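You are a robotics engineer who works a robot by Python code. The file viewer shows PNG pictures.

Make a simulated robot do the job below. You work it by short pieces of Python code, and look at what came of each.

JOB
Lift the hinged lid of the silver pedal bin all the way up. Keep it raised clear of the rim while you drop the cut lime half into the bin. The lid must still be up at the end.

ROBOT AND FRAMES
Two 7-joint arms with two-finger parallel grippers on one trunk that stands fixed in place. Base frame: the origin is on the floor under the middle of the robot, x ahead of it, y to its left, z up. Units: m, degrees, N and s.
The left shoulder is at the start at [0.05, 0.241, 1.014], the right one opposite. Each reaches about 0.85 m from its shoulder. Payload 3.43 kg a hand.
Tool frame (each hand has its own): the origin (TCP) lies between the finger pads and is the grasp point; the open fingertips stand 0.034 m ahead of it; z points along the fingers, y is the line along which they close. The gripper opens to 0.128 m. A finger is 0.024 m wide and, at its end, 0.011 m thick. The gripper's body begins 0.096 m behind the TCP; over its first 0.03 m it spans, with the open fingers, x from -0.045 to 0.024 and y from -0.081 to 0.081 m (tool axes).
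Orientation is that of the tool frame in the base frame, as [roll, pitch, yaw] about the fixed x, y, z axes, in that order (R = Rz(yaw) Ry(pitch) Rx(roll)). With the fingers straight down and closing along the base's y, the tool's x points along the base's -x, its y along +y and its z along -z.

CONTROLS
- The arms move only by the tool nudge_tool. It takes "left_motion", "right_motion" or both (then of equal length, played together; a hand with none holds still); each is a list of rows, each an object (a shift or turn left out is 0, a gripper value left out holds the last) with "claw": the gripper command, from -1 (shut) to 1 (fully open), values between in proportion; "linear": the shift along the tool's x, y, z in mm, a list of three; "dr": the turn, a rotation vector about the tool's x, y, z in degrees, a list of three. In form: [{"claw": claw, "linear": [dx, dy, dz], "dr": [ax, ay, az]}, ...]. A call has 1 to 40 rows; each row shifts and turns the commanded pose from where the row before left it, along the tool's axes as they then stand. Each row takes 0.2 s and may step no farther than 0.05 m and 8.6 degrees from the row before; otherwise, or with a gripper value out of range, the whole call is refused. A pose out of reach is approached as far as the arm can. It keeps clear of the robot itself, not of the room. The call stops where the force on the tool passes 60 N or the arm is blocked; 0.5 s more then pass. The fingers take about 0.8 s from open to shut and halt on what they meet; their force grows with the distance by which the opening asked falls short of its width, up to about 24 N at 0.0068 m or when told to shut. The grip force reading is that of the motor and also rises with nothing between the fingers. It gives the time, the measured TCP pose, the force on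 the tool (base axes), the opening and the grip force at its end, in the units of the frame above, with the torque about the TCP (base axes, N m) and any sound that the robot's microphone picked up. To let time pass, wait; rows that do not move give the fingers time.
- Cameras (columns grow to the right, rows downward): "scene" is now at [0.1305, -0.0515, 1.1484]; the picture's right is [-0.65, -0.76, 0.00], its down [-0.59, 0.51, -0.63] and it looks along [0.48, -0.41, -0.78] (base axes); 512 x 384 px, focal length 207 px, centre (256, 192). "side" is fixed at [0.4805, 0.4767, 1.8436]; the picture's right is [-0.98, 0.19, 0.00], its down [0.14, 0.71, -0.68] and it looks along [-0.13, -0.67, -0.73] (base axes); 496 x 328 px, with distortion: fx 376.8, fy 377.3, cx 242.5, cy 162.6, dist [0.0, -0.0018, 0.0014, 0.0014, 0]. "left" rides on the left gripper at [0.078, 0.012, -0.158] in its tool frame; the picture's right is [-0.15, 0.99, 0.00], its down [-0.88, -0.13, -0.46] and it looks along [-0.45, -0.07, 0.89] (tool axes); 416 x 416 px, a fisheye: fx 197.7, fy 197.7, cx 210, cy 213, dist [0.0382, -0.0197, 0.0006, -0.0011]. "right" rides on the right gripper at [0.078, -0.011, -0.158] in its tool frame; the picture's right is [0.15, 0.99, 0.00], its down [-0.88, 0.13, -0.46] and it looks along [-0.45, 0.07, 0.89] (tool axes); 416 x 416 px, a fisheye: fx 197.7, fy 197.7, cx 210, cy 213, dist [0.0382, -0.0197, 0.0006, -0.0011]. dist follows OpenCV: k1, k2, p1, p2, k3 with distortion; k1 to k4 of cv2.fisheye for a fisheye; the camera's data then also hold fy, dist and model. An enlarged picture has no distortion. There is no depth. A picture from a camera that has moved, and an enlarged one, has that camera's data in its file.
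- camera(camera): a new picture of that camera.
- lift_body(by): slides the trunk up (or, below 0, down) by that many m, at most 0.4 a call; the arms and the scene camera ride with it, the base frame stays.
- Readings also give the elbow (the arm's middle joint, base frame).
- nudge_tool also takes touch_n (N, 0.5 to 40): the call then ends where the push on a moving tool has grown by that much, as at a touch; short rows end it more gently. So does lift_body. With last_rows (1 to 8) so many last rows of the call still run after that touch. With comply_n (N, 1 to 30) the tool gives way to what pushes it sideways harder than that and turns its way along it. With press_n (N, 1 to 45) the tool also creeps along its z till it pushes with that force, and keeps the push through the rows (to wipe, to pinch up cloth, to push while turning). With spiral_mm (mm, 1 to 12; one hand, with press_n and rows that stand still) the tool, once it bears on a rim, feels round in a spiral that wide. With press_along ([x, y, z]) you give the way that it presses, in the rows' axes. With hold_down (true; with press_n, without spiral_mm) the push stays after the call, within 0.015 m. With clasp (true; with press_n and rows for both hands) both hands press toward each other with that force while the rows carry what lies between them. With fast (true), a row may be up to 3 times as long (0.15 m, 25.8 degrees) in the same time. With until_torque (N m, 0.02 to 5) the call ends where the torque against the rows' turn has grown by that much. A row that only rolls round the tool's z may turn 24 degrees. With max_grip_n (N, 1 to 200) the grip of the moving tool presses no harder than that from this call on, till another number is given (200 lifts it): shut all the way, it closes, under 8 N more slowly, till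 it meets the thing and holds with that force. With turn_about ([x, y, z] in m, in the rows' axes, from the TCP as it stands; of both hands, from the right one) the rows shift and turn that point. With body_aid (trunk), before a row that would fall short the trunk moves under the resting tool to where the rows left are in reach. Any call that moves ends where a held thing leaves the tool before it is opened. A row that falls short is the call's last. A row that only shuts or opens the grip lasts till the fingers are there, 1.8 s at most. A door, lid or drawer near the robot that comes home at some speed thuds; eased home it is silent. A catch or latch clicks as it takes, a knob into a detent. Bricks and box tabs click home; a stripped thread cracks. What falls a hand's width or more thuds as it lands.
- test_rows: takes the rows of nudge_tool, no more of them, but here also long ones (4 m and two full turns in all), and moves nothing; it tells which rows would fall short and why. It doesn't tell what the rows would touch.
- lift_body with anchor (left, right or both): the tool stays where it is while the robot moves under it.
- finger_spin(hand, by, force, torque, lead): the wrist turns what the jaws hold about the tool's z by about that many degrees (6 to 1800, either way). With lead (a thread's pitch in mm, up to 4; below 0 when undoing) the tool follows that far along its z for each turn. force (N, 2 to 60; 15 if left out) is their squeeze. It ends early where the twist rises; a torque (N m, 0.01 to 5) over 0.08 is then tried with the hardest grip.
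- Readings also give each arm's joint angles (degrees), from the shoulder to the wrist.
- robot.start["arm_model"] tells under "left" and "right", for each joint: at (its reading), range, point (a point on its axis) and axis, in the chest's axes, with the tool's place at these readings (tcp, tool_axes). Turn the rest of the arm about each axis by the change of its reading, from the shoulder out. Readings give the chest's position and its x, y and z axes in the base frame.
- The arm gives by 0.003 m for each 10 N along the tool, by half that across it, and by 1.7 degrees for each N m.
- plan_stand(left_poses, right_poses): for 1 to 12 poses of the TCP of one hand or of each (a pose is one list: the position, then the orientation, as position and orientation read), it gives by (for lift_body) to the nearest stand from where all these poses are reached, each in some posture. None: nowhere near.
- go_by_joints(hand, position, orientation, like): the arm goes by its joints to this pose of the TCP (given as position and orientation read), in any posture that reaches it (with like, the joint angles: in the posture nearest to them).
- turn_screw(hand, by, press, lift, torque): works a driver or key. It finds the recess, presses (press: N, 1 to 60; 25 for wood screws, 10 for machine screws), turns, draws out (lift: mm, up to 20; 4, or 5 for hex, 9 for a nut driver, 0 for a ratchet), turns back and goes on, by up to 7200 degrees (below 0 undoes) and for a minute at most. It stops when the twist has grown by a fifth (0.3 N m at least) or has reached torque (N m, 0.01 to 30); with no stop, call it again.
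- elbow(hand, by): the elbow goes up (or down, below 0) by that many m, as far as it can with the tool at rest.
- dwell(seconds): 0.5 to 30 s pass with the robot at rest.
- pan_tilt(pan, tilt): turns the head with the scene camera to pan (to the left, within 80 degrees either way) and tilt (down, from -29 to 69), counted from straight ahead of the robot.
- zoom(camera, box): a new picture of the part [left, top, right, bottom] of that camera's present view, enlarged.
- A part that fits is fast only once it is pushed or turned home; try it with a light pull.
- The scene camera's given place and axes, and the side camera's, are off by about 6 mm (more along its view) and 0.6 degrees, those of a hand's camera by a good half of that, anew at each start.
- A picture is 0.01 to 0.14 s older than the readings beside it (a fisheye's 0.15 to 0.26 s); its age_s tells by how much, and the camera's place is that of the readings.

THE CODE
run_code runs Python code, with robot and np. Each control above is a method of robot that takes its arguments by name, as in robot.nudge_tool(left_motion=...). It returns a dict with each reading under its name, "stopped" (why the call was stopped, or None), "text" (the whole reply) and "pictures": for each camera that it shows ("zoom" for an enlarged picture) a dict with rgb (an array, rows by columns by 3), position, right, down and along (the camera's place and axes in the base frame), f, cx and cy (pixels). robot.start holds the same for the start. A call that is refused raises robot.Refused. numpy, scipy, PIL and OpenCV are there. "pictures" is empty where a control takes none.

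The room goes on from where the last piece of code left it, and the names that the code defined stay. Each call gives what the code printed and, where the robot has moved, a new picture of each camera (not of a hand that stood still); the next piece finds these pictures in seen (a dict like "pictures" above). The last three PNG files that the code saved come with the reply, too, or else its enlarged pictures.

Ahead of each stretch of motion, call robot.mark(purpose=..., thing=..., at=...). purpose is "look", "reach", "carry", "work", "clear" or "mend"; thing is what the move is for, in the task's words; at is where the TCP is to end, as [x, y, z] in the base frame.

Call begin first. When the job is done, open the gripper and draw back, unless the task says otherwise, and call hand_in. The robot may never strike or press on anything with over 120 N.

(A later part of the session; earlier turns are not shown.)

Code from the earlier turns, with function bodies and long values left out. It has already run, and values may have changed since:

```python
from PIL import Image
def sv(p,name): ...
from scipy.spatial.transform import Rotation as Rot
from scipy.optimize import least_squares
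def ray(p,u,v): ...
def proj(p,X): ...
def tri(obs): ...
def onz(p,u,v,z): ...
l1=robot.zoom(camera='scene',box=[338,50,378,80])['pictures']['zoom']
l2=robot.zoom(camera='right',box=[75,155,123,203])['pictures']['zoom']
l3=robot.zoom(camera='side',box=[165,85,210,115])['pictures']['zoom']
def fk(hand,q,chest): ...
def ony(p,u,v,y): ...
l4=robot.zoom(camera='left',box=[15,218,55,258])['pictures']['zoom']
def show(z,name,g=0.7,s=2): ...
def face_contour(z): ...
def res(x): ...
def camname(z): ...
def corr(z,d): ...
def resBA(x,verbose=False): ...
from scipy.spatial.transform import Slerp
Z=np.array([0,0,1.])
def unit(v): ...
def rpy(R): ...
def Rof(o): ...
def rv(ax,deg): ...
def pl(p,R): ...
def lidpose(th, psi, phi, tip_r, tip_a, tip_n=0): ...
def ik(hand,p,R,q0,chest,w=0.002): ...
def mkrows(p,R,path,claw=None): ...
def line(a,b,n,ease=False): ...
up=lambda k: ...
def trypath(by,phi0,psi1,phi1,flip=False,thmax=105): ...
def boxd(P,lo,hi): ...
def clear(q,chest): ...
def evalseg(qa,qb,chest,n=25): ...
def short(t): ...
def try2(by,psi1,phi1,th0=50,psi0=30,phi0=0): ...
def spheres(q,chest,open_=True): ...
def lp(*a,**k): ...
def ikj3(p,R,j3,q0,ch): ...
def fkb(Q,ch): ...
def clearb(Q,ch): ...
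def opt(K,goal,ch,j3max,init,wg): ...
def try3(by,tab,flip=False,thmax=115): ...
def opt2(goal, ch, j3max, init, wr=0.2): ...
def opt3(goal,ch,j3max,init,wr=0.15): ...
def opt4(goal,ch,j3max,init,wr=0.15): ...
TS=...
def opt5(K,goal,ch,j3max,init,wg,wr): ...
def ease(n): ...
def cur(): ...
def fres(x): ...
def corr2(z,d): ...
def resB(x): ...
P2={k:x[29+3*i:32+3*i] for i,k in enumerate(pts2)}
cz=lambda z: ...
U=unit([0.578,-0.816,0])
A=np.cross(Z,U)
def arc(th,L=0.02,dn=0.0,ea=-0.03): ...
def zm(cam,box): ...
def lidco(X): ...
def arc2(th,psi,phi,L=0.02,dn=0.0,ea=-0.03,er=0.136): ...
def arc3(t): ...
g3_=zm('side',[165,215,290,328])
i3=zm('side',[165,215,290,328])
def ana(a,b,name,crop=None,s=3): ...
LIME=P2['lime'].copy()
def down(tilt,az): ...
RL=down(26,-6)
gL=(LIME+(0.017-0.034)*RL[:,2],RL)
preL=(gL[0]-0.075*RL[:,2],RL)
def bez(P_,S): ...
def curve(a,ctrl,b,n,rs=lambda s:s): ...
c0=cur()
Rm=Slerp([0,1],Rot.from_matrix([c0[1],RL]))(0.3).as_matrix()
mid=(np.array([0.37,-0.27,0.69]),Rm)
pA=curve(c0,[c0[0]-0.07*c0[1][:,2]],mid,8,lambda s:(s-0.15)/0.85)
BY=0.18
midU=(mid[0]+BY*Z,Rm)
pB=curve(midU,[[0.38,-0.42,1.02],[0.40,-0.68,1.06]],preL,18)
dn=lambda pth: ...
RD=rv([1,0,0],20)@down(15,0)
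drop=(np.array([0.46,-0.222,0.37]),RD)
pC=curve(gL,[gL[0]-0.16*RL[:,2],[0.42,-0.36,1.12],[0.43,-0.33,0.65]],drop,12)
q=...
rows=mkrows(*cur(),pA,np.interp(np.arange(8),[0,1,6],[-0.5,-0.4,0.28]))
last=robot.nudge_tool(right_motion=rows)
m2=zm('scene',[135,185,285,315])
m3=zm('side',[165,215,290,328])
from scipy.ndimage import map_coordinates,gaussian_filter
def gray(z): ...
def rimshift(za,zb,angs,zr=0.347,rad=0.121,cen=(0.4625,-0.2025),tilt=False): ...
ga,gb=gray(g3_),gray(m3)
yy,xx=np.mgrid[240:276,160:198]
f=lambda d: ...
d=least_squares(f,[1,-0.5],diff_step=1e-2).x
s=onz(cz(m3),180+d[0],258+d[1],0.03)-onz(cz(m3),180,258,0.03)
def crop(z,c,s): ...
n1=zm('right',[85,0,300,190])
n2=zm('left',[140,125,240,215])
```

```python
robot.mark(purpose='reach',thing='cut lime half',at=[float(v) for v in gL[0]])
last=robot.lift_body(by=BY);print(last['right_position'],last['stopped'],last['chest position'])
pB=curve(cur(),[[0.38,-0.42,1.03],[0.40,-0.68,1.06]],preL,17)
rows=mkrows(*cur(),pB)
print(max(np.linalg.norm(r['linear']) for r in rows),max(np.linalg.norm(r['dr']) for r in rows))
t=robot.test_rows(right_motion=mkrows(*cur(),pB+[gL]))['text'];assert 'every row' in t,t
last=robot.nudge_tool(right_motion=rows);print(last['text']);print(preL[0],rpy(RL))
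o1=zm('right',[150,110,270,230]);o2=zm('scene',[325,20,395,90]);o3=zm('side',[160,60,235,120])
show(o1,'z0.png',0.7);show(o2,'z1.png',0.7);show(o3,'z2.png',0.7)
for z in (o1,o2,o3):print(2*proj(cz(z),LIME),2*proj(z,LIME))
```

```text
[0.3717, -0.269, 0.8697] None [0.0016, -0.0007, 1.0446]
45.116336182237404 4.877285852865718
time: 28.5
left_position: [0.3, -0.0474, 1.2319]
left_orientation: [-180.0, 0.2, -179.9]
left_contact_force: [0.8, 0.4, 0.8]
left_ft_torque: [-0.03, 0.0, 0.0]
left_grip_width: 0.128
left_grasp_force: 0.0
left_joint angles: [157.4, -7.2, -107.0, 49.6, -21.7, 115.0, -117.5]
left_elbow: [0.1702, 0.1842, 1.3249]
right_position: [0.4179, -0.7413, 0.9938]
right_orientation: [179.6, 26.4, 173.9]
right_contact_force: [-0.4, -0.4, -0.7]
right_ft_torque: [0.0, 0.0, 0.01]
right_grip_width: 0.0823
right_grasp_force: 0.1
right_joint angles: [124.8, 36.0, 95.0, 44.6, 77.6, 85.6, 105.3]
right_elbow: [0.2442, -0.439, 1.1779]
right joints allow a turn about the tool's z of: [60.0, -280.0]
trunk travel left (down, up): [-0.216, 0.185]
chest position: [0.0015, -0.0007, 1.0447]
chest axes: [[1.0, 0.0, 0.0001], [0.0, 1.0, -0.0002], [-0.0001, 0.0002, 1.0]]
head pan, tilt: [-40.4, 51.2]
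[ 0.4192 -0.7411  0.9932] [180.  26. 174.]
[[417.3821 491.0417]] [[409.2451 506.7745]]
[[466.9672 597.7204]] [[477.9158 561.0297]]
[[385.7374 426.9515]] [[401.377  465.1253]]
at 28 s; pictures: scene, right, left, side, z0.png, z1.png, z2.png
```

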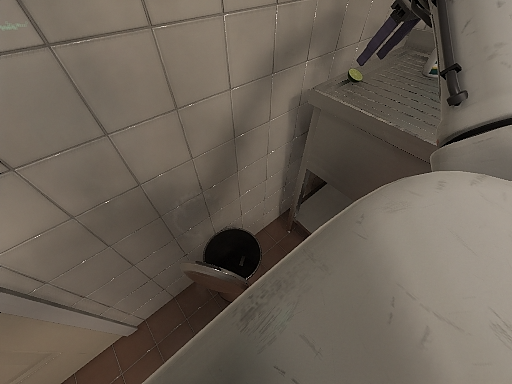

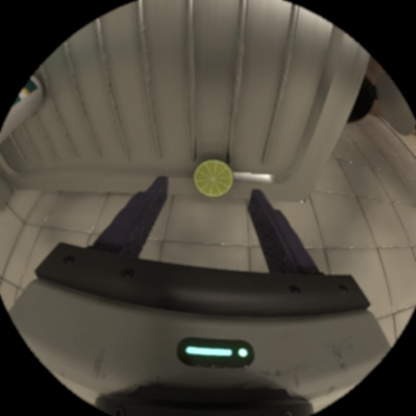

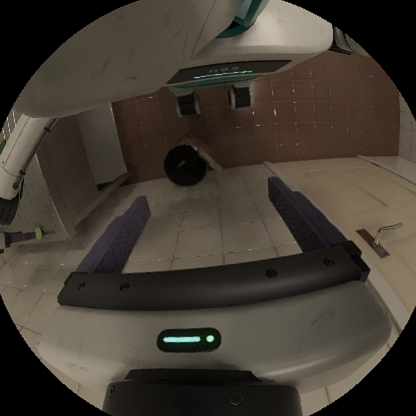

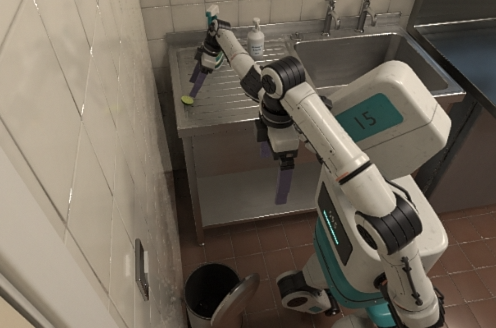

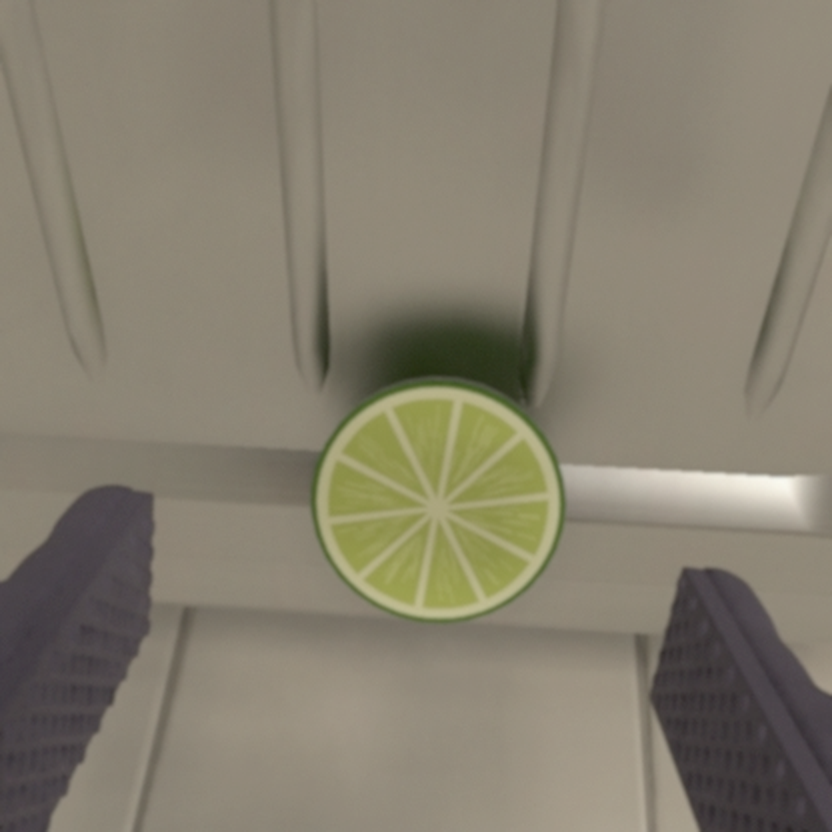

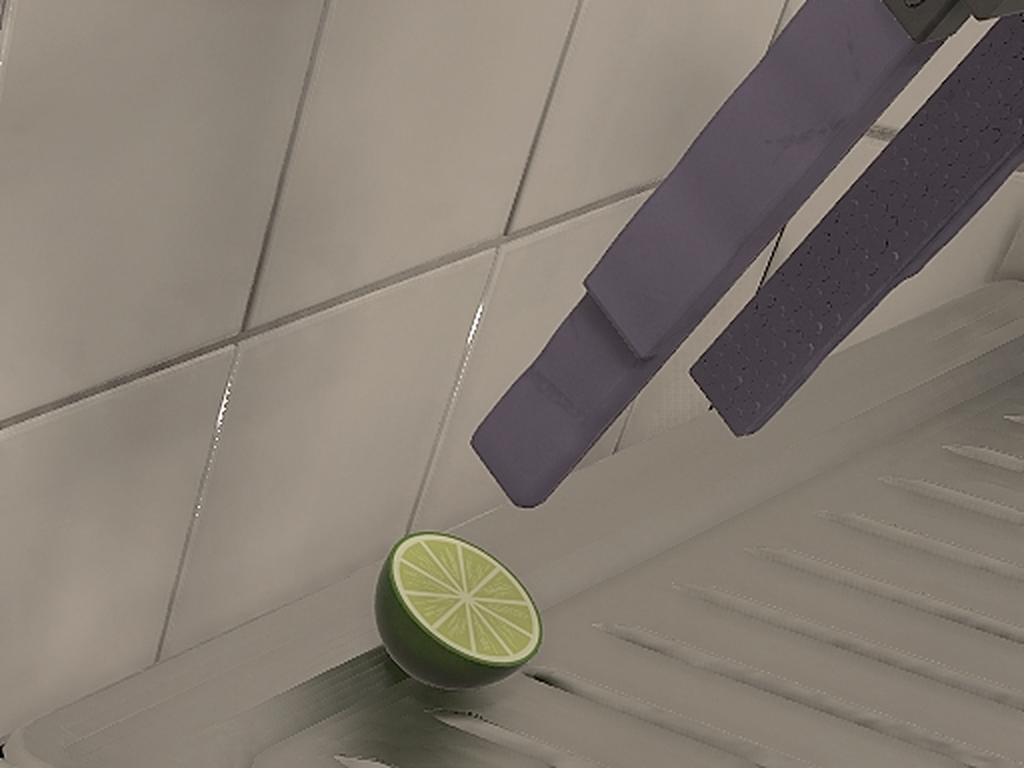

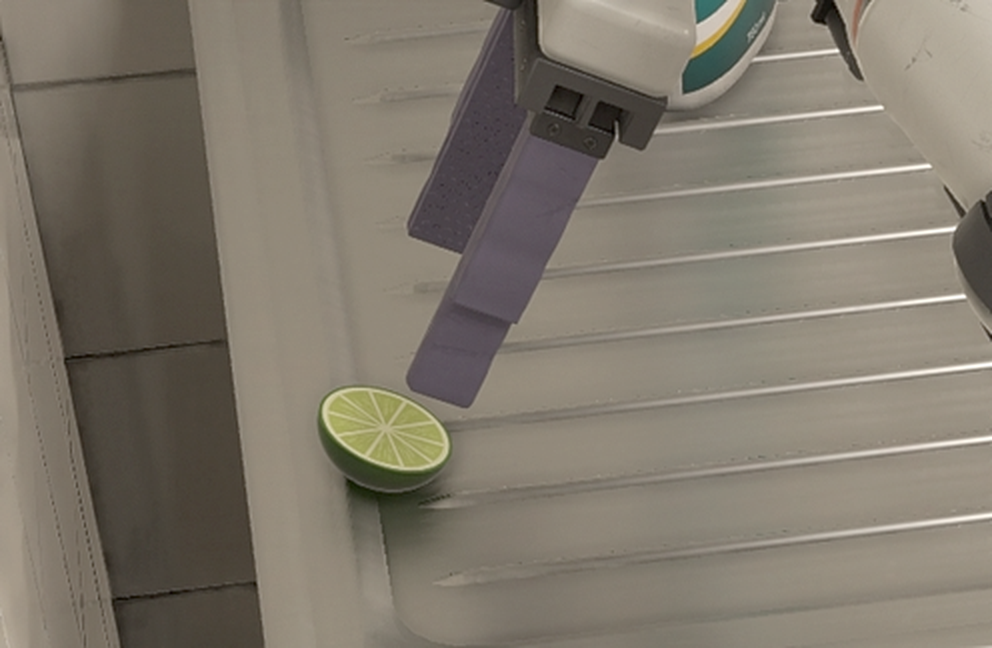

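```python
p,R=cur();hw=0.0823/2+0.002
fc=lambda sx,sy:p+R@np.array([0.012*sx,hw*sy,0.034])
def loc(z,obs):
    c=cz(z);d=np.array([np.array(uv)/2-proj(c,fc(*s))[0] for s,uv in obs]);print(z['cam'],d)
    c['cx']+=d[:,0].mean();c['cy']+=d[:,1].mean();return c
q1=loc(o1,[((1,-1),(153,494)),((1,1),(684,568))]);q2=loc(o2,[((-1,-1),(690,372)),((1,-1),(738,435))]);q3=loc(o3,[((-1,-1),(410,236))])
LM,e=tri([(q1,218.5,254.5),(q2,233.5,299.5),(q3,193,213.5)]);print(LM,e)
print(tri([(cz(o1),218.5,254.5),(cz(o2),233.5,299.5),(cz(o3),193,213.5)]))
print('rib',tri([(q1,267,205),(q2,213,355),(q3,209,253)]))
print('dia',np.linalg.norm(onz(q1,155.5,251,LM[2])-onz(q1,283,256,LM[2])))
gL=(LM+(0.0165-0.034)*RL[:,2],RL);print(gL[0],'lowest',gL[0]+RL@[0.012,0,0.034],'front',gL[0]+RL@[-0.012,0.045,0.034])
BC=np.array([0.459,-0.204,0.347])
for rx,tl,ctrl in ((20,15,[[0.43,-0.42,1.13],[0.45,-0.40,0.62]]),(25,12,[[0.43,-0.40,1.15],[0.45,-0.36,0.62]]),(28,12,[[0.44,-0.38,1.15],[0.46,-0.33,0.62]])):
    RD=rv([1,0,0],rx)@down(tl,0)
    drop=(np.array([0.459,-0.215,0.335])-0.0175*RD[:,2],RD)
    pC=curve(gL,[gL[0]+[-0.04,0,0.17]]+ctrl,drop,30,lambda s:(s-0.15)/0.6)
    print(rx,tl,robot.test_rows(right_motion=mkrows(*cur(),[gL]+pC))['text'])
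    q=np.array(last['right_joint angles']);ch=np.array([0,0,1.0447]);o=[]
    for pp,RR in pC:
        q,e=ik('right',pp,RR,q,ch,0.02);o.append(np.r_[pp,q[1],q[3],clearb(q[None],ch)[0][:2,0]])
    o=np.array(o);print(np.round(o[2::3],3));print('min sink',o[6:,6].min(),'step',np.linalg.norm(np.diff(o[:,:3],axis=0),axis=1).max())
```

```text
right [[-1.3293  3.9501]
 [-4.721   2.7813]]
scene [[-3.8823  9.8172]
 [-5.4295  7.0285]]
side [[-2.1361  5.1341]]
[ 0.4564 -0.7406  0.9173] [0.0009 0.0007 0.0014]
(array([ 0.459 , -0.7414,  0.9132]), array([0.0018, 0.0022, 0.0004]))
rib (array([ 0.4485, -0.7219,  0.8945]), array([0.0008, 0.0007, 0.0013]))
dia 0.05111052441719799
[ 0.4488 -0.7398  0.933 ] lowest [ 0.4529 -0.7402  0.8972] front [ 0.479  -0.6977  0.9077]
20 15 every row is in reach
[[  0.441  -0.734   0.97   34.334  45.732   0.122   0.034]
 [  0.433  -0.708   1.008  27.877  53.45    0.129   0.073]
 [  0.428  -0.655   1.029  19.781  62.627   0.136   0.09 ]
 [  0.428  -0.582   1.009   8.663  78.151   0.139   0.064]
 [  0.432  -0.502   0.935  -1.772  95.048   0.137   0.019]
 [  0.439  -0.428   0.811  -7.409 104.848   0.133   0.048]
 [  0.445  -0.364   0.664  -7.788  99.718   0.128   0.104]
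 [  0.45   -0.308   0.525  -8.535  84.369   0.124   0.159]
 [  0.453  -0.26    0.418  -7.584  61.637   0.121   0.208]
 [  0.454  -0.221   0.351  -5.049  35.895   0.119   0.247]]
min sink 0.017855747471080673 step 0.05394897335625765
25 12 every row is in reach
[[  0.441  -0.733   0.97   34.23   45.871   0.122   0.034]
 [  0.433  -0.705   1.01   27.379  54.026   0.129   0.075]
 [  0.428  -0.649   1.033  19.393  62.355   0.137   0.093]
 [  0.428  -0.571   1.016   8.076  77.464   0.139   0.069]
 [  0.432  -0.485   0.942  -2.723  94.301   0.138   0.039]
 [  0.439  -0.407   0.818  -8.364 103.734   0.134   0.062]
 [  0.446  -0.343   0.668  -7.829  97.178   0.124   0.114]
 [  0.451  -0.293   0.527  -7.494  80.571   0.118   0.164]
 [  0.454  -0.253   0.418  -5.098  55.515   0.115   0.205]
 [  0.455  -0.222   0.351   0.586  21.381   0.114   0.235]]
min sink 0.028430807707355607 step 0.05463967534847559
28 12 right hand would fall short: row 31 (row 31: the arm is stretched; short by 0.007 m and 0.0 degrees; the last pose is in reach with the trunk moved by -0.1 m; with body_aid the robot looks for a place from which the rows are in reach)
[[  0.441  -0.733   0.97   34.133  46.      0.121   0.034]
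 [  0.434  -0.703   1.01   26.913  54.587   0.128   0.075]
 [  0.431  -0.644   1.033  18.697  62.98    0.134   0.092]
 [  0.433  -0.56    1.016   7.058  78.114   0.135   0.067]
 [  0.439  -0.47    0.942  -3.958  94.743   0.132   0.055]
 [  0.446  -0.389   0.818  -9.394 103.55    0.127   0.075]
 [  0.452  -0.327   0.668  -8.084  95.945   0.117   0.12 ]
 [  0.455  -0.281   0.527  -6.998  78.547   0.114   0.166]
 [  0.456  -0.247   0.418  -3.653  52.348   0.113   0.199]
 [  0.455  -0.223   0.35    5.676   8.228   0.115   0.224]]
min sink 0.03663475144480723 step 0.05453411207922781
at 28 s; pictures: scene, side
```

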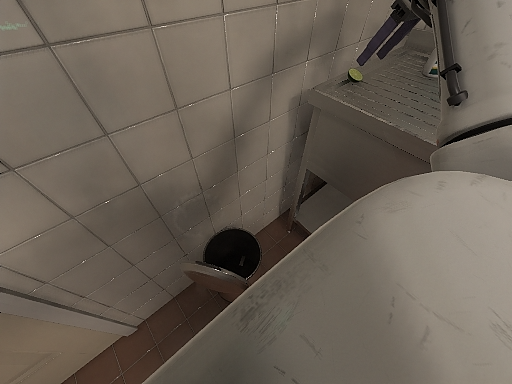

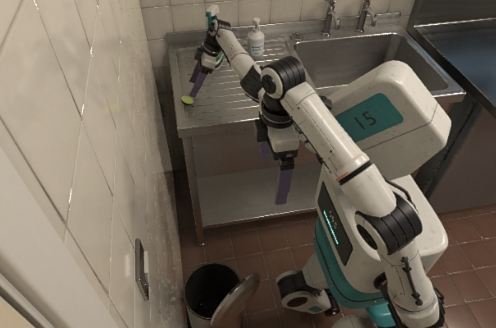

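```python
LM=np.array([0.457,-0.7408,0.9165]);gL=(LM+(0.016-0.034)*RL[:,2],RL)
rows=mkrows(*cur(),line(cur(),gL,6,True),[0.28,0.26,0.22,0.18,0.15,0.12])+[{'claw':-1}]
robot.mark(purpose='reach',thing='cut lime half',at=[float(v) for v in gL[0]])
last=robot.nudge_tool(right_motion=rows,max_grip_n=10);print(last['text'])
p1=zm('right',[145,135,275,265]);p2=zm('scene',[325,35,395,100]);p3=zm('side',[160,65,235,125])
show(p1,'z0.png',0.7);show(p2,'z1.png',0.7);show(p3,'z2.png',0.7)
```

```text
time: 32.0
left_position: [0.3001, -0.0476, 1.2318]
left_orientation: [-180.0, 0.1, -179.9]
left_contact_force: [-0.3, 0.2, -0.1]
left_ft_torque: [-0.03, 0.03, 0.02]
left_grip_width: 0.128
left_grasp_force: 0.0
left_joint angles: [157.4, -7.2, -107.0, 49.5, -21.7, 115.0, -117.5]
left_elbow: [0.1718, 0.181, 1.3212]
right_position: [0.4504, -0.74, 0.932]
right_orientation: [-179.8, 25.9, 173.8]
right_contact_force: [-0.3, -0.1, 1.1]
right_ft_torque: [0.03, 0.0, -0.01]
right_grip_width: 0.0482
right_grasp_force: 8.9
right_joint angles: [116.3, 35.7, 101.4, 45.0, 80.9, 79.1, 105.7]
right_elbow: [0.2669, -0.44, 1.1465]
right joints allow a turn about the tool's z of: [60.0, -280.0]
trunk travel left (down, up): [-0.216, 0.185]
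chest position: [0.0016, -0.0008, 1.0446]
chest axes: [[1.0, 0.0, 0.0], [0.0, 1.0, 0.0], [0.0, 0.0, 1.0]]
head pan, tilt: [-40.4, 51.2]
at 32 s; pictures: scene, right, side, z0.png, z1.png, z2.png
```

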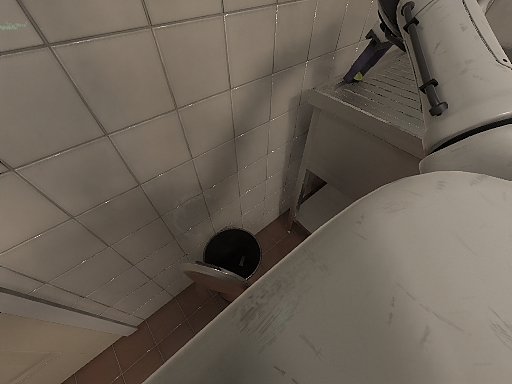

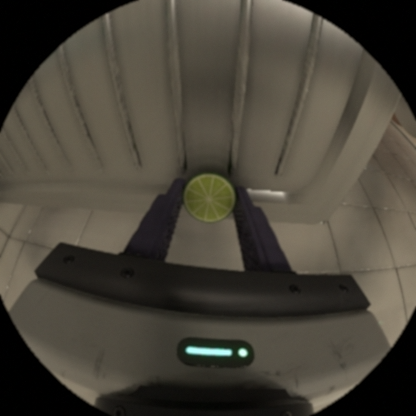

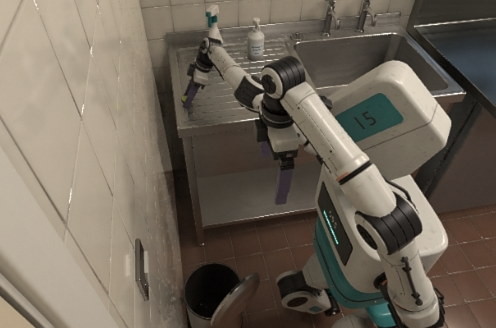

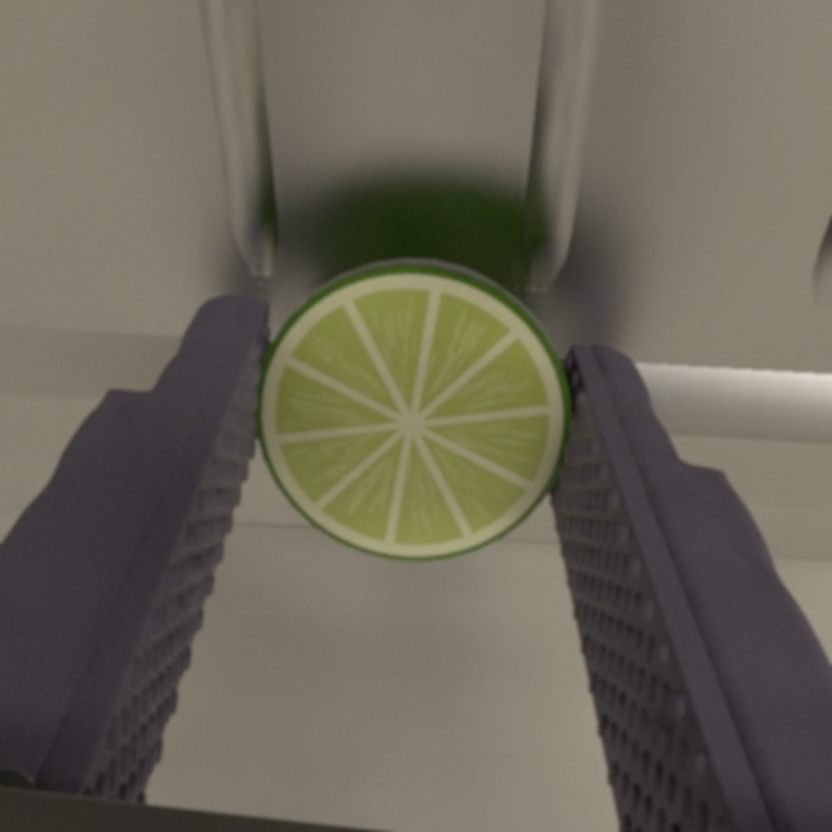

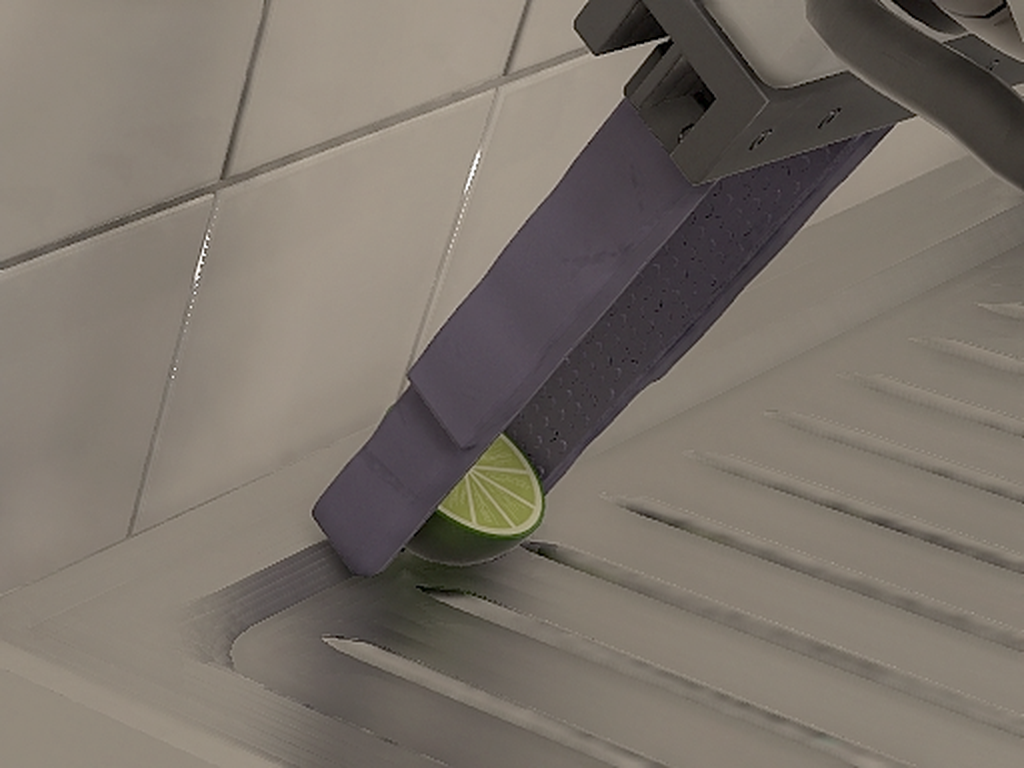

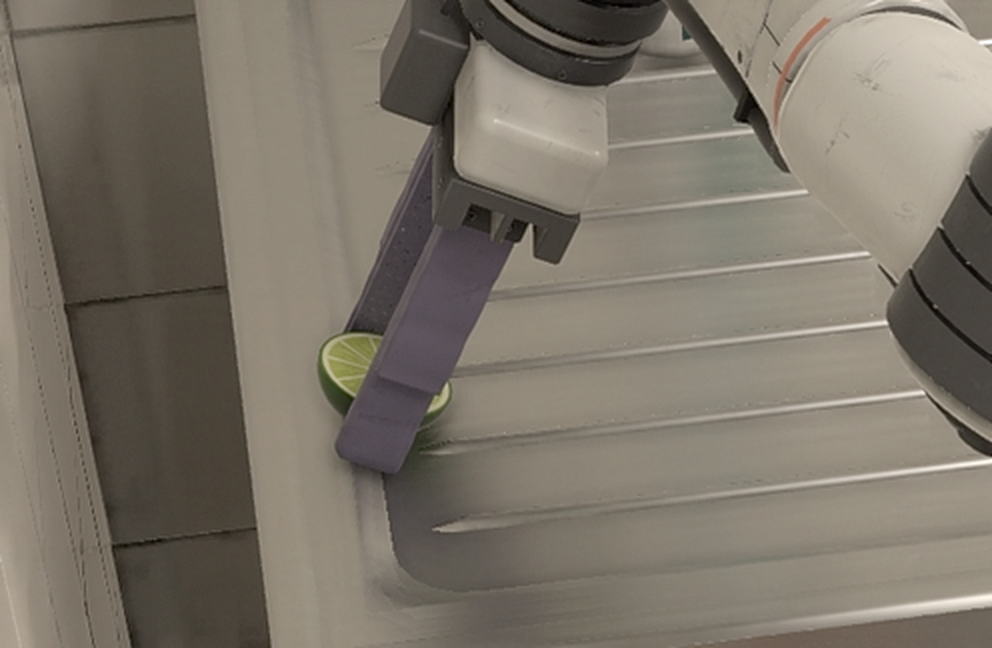

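```python
RD=rv([1,0,0],22)@down(14,0)
drop=(np.array([0.457,-0.212,0.345])-0.018*RD[:,2],RD)
c0=cur()
pC=curve(c0,[c0[0]+[-0.03,0,0.17],[0.44,-0.375,1.16],[0.46,-0.345,0.64]],drop,34,lambda s:(s-0.15)/0.55)
rows=mkrows(*c0,pC)
q=np.array(last['right_joint angles']);ch=np.array([0,0,1.0447]);o=[]
for pp,RR in pC:
    q,e=ik('right',pp,RR,q,ch,0.02);o.append(np.r_[pp,q[1],q[3],clearb(q[None],ch)[0][:2,0]])
o=np.array(o);print('wall',o[:,5].min(),'sink',o[7:,6].min(),max(np.linalg.norm(r['linear']) for r in rows))
t=robot.test_rows(right_motion=rows)['text'];print(t)
assert 'every row' in t and o[7:,6].min()>0.05
robot.mark(purpose='carry',thing='cut lime half',at=[float(v) for v in drop[0]])
last=robot.nudge_tool(right_motion=rows);print(last['text'])
r1=zm('scene',[165,195,315,310]);r2=zm('side',[165,215,290,328]);r3=zm('left',[135,120,235,210])
show(r1,'z0.png',0.6);show(r2,'z1.png',0.6);show(r3,'z2.png',0.6)
```

```text
wall 0.11318936043960239 sink 0.04220061889345592 47.59265704076767
every row is in reach
Traceback (most recent call last):
  File "code46", line 11, in <module>
    assert 'every row' in t and o[7:,6].min()>0.05
           ^^^^^^^^^^^^^^^^^^^^^^^^^^^^^^^^^^^^^^^
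AssertionError
at 32 s; pictures: scene, side
```

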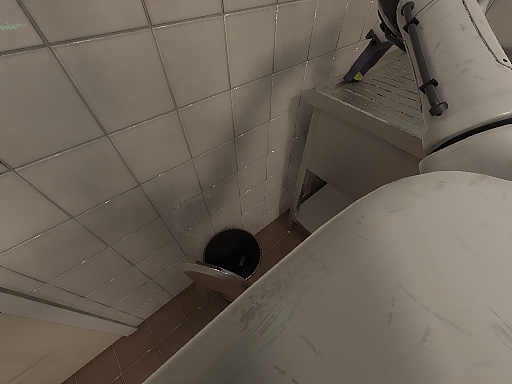

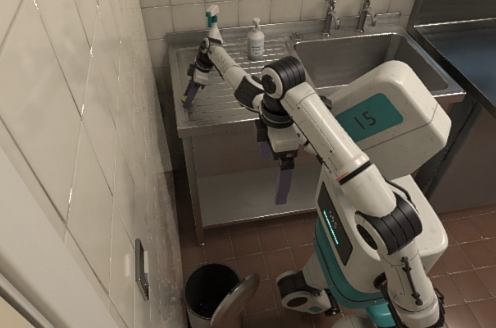

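```python
TS=TS[:4]+[((0,0.032,-0.04),0.018),((0,-0.032,-0.04),0.018),((0,0.03,0.024),0.014),((0,-0.03,0.024),0.014),((0,0,0.018),0.028)]
q=np.array(last['right_joint angles']);o=[]
for pp,RR in pC:
    q,e=ik('right',pp,RR,q,ch,0.02);o.append(clearb(q[None],ch)[0][:2,0])
o=np.array(o);print('wall',o[:,0].min(),'sink',o[7:,1].min())
assert o[7:,1].min()>0.05
robot.mark(purpose='carry',thing='cut lime half',at=[float(v) for v in drop[0]])
last=robot.nudge_tool(right_motion=rows);print(last['text'])
r1=zm('scene',[165,195,315,310]);r2=zm('side',[165,215,290,328]);r3=zm('left',[135,120,235,210])
show(r1,'z0.png',0.6);show(r2,'z1.png',0.6);show(r3,'z2.png',0.6)
```

```text
wall 0.1075917529080512 sink 0.07371874048162318
time: 39.3
left_position: [0.3001, -0.0476, 1.2317]
left_orientation: [-180.0, 0.1, -179.9]
left_contact_force: [0.4, -0.9, 0.0]
left_ft_torque: [0.0, 0.0, -0.01]
left_grip_width: 0.128
left_grasp_force: 0.0
left_joint angles: [157.4, -7.2, -107.0, 49.6, -21.7, 114.9, -117.5]
left_elbow: [0.171, 0.1843, 1.322]
right_position: [0.4481, -0.2185, 0.3594]
right_orientation: [157.3, 12.9, 174.6]
right_contact_force: [-0.6, -0.6, -0.1]
right_ft_torque: [0.03, 0.01, 0.01]
right_grip_width: 0.0479
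right_grasp_force: 8.9
right_joint angles: [47.9, -9.2, 128.5, 39.8, 128.5, 43.9, 105.7]
right_elbow: [0.2708, -0.2074, 0.8263]
right joints allow a turn about the tool's z of: [70.0, -290.0]
trunk travel left (down, up): [-0.216, 0.185]
chest position: [0.0016, -0.0008, 1.0448]
chest axes: [[1.0, 0.0, 0.0], [0.0, 1.0, 0.0], [0.0, 0.0, 1.0]]
head pan, tilt: [-40.4, 51.2]
at 39 s; pictures: scene, right, side, z0.png, z1.png, z2.png
```

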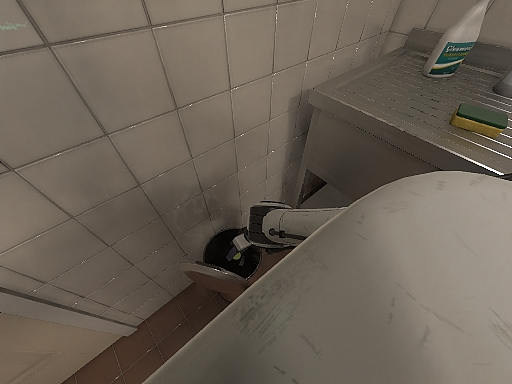

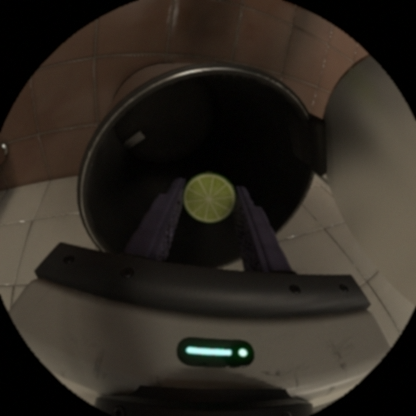

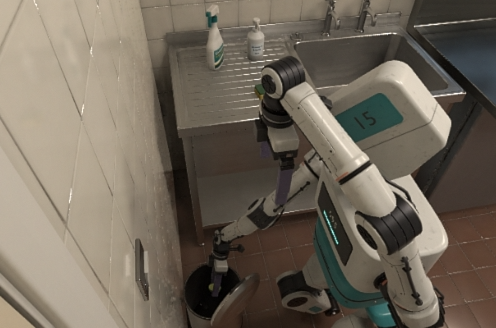

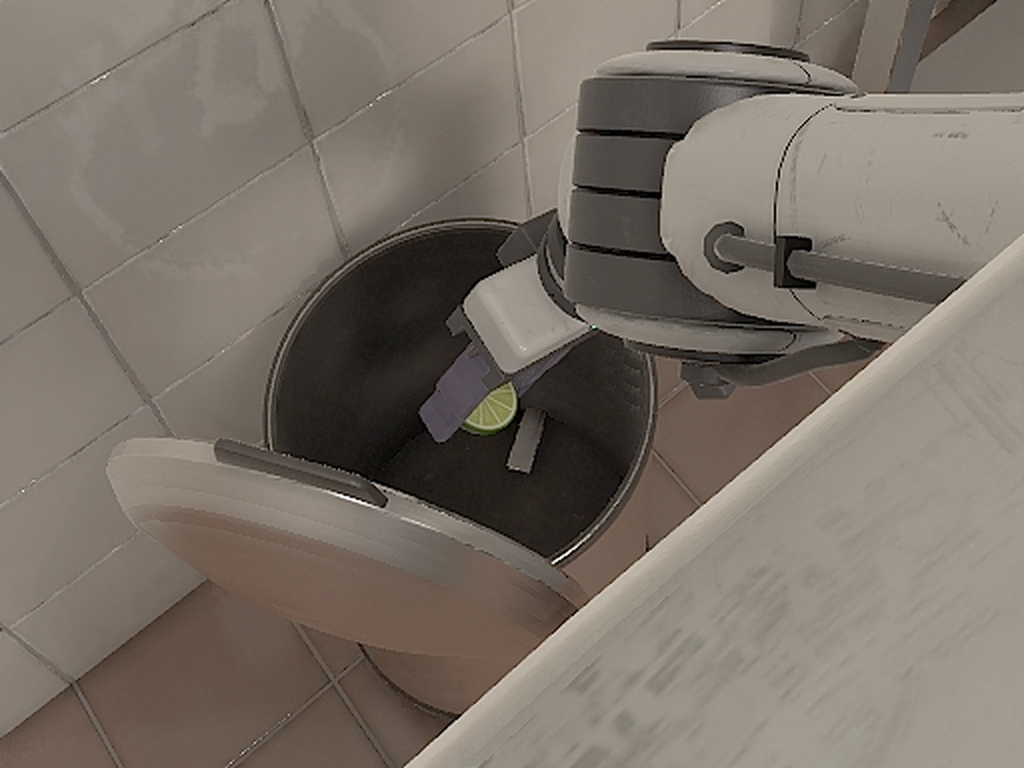

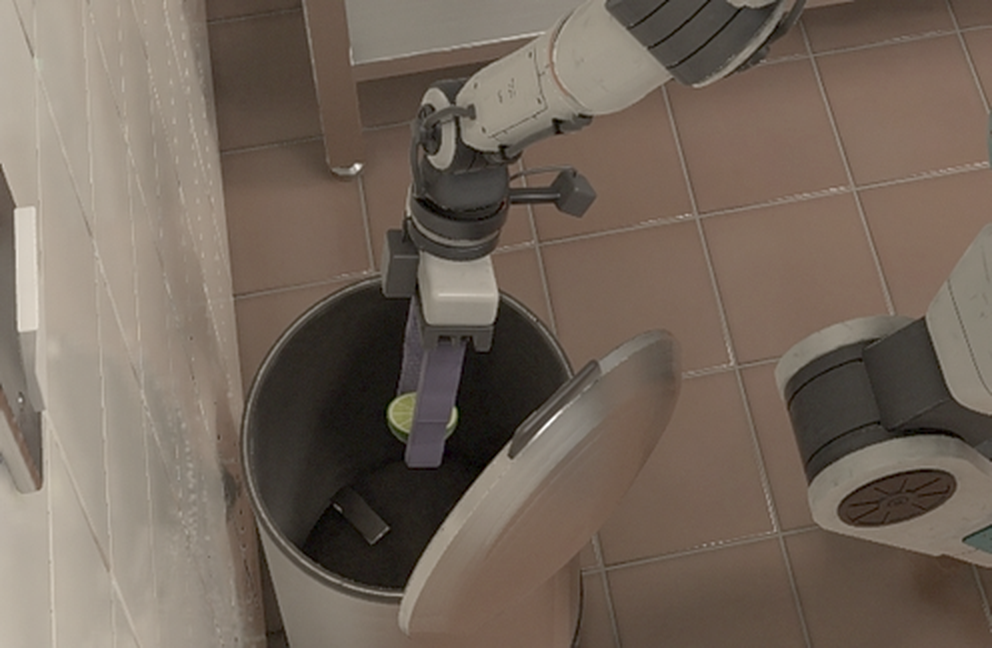

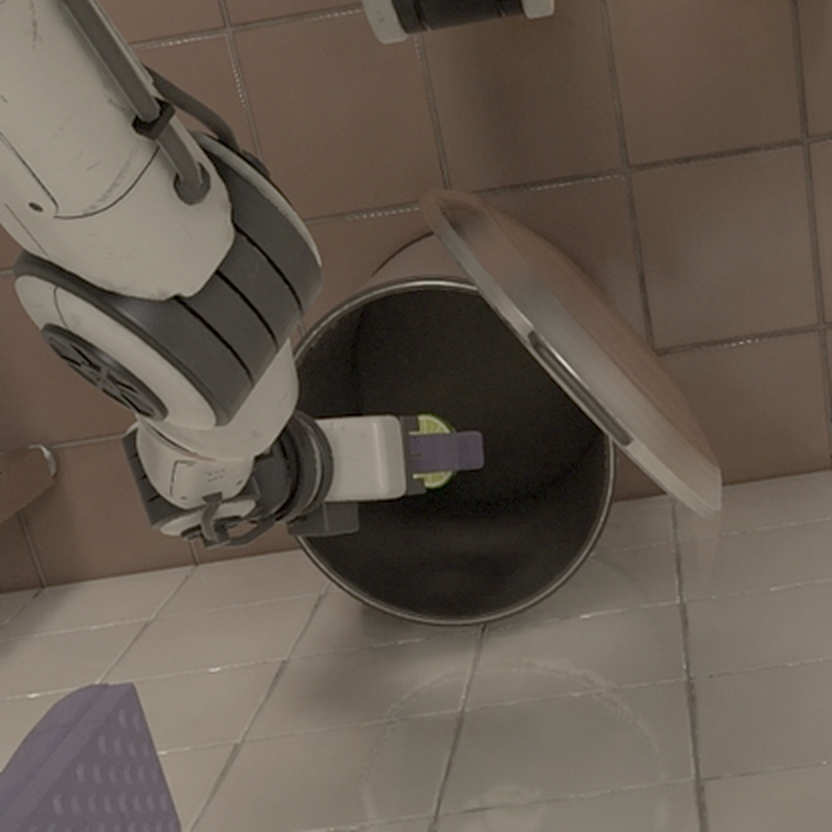

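```python
c0=cur();end=(np.array([0.41,-0.36,0.68]),c0[1])
rows=[{'claw':0.4},{'claw':0.4}]+mkrows(*c0,line(c0,end,11,True),np.interp(np.arange(11),[0,3,8],[0.4,0.4,1]))
print(max(np.linalg.norm(r.get('linear',0)) for r in rows))
t=robot.test_rows(right_motion=rows)['text'];assert 'every row' in t,t
robot.mark(purpose='clear',thing='cut lime half',at=[float(v) for v in end[0]])
last=robot.nudge_tool(right_motion=rows);print(last['text'])
s1=zm('scene',[165,195,315,310]);s2=zm('side',[165,215,290,328]);s3=zm('left',[135,120,235,210])
show(s1,'z0.png',0.6);ana(m3,s2,'z1.png',[90,110,360,324],4);show(s3,'z2.png',0.6)
```

```text
41.106043368974944
time: 43.0
left_position: [0.3001, -0.0476, 1.2318]
left_orientation: [-180.0, 0.1, -179.9]
left_contact_force: [-0.6, 0.0, -0.2]
left_ft_torque: [0.04, 0.03, 0.03]
left_grip_width: 0.128
left_grasp_force: 0.1
left_joint angles: [157.4, -7.2, -107.0, 49.6, -21.7, 115.0, -117.5]
left_elbow: [0.1704, 0.1842, 1.3255]
right_position: [0.4148, -0.3593, 0.6806]
right_orientation: [157.5, 12.8, 174.7]
right_contact_force: [-0.1, 0.6, 0.7]
right_ft_torque: [0.0, -0.02, 0.0]
right_grip_width: 0.1282
right_grasp_force: 0.0
right_joint angles: [87.5, -16.1, 115.9, 106.4, 113.3, 87.9, 86.5]
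right_elbow: [0.3553, -0.1725, 1.0233]
right joints allow a turn about the tool's z of: [90.0, -80.0]
trunk travel left (down, up): [-0.216, 0.185]
chest position: [0.0017, -0.0008, 1.0447]
chest axes: [[1.0, 0.0, -0.0001], [0.0, 1.0, 0.0], [0.0001, 0.0, 1.0]]
head pan, tilt: [-40.4, 51.2]
heard: thud
at 43 s; pictures: scene, right, side, z0.png, z1.png, z2.png
```

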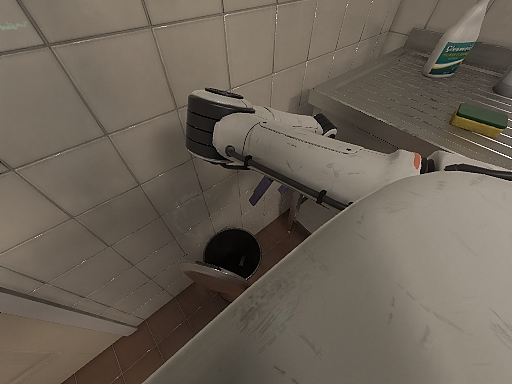

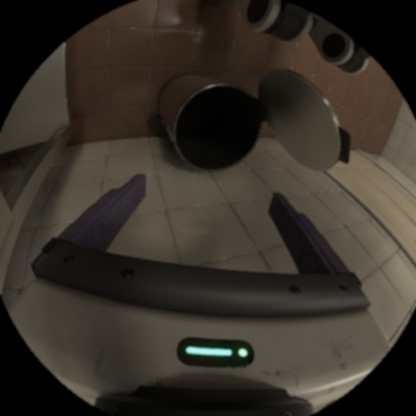

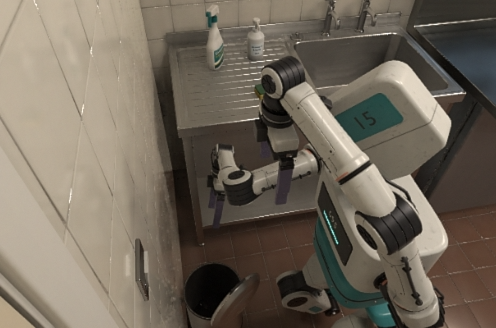

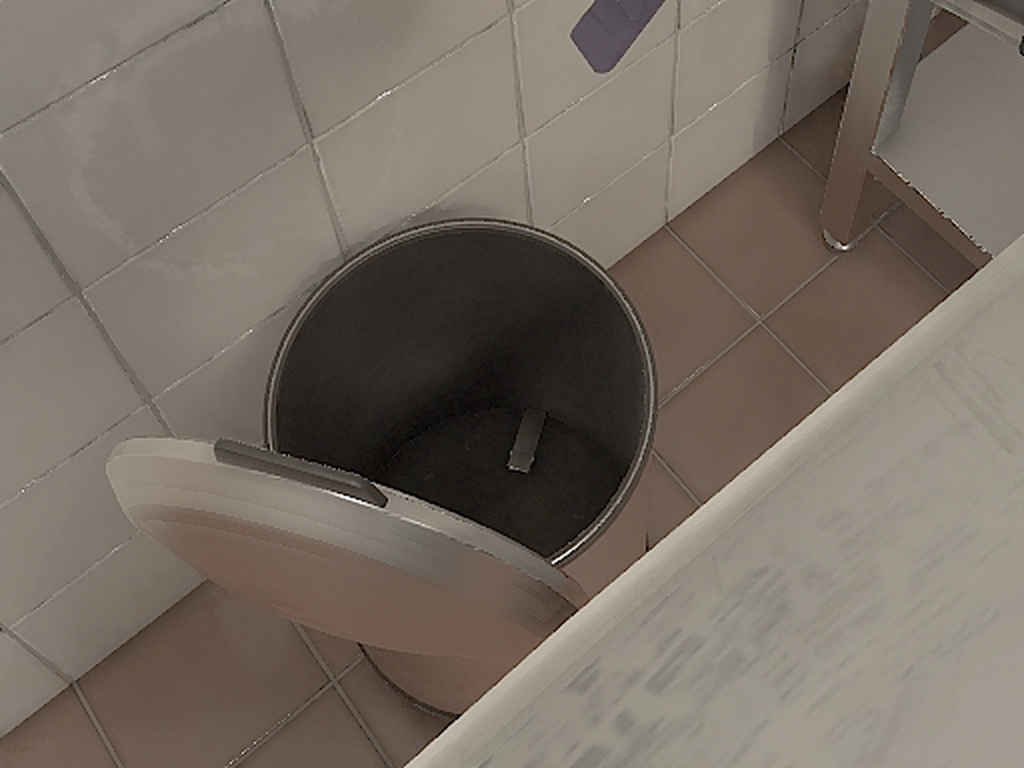

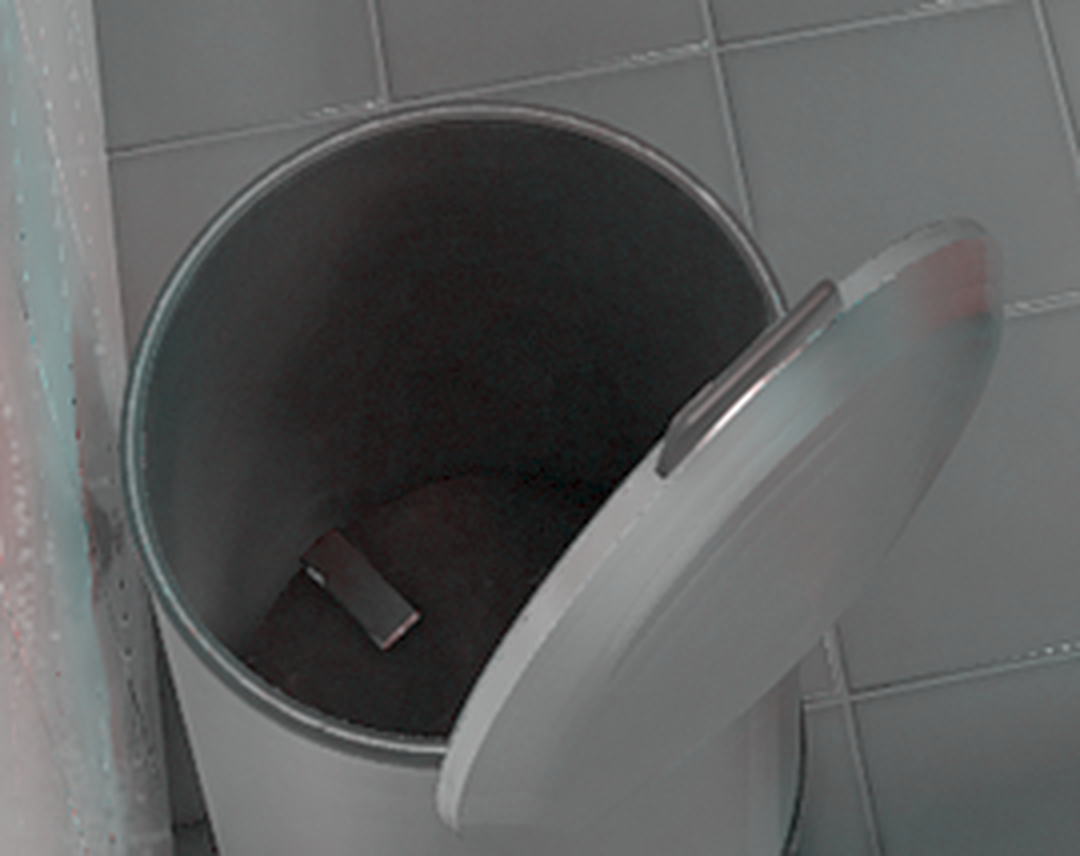

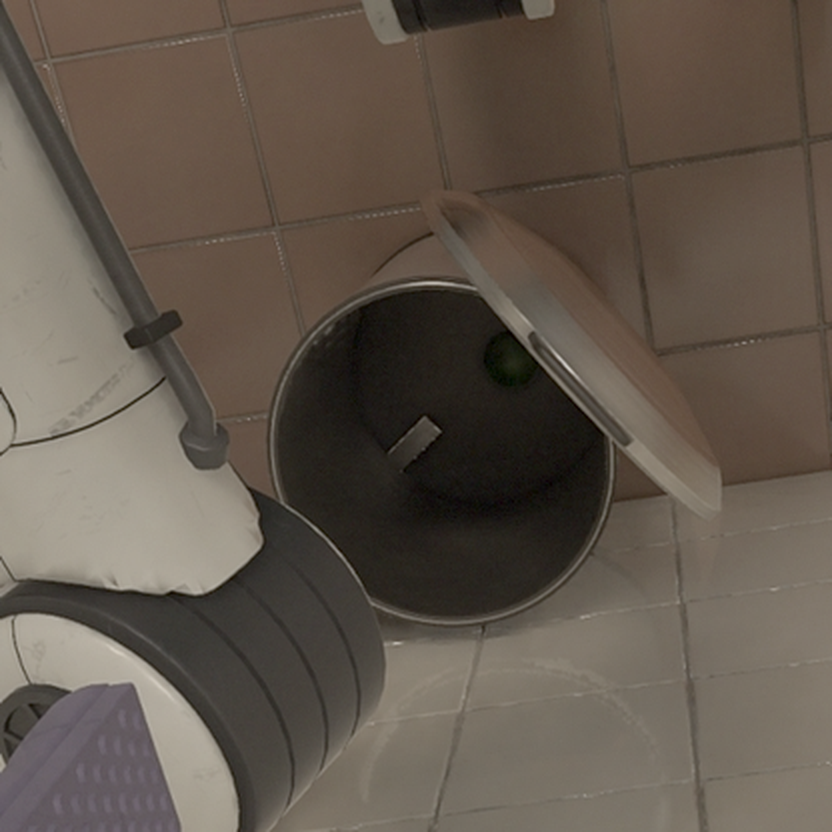

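Request:
hand_in()

```text
Handed in.
```

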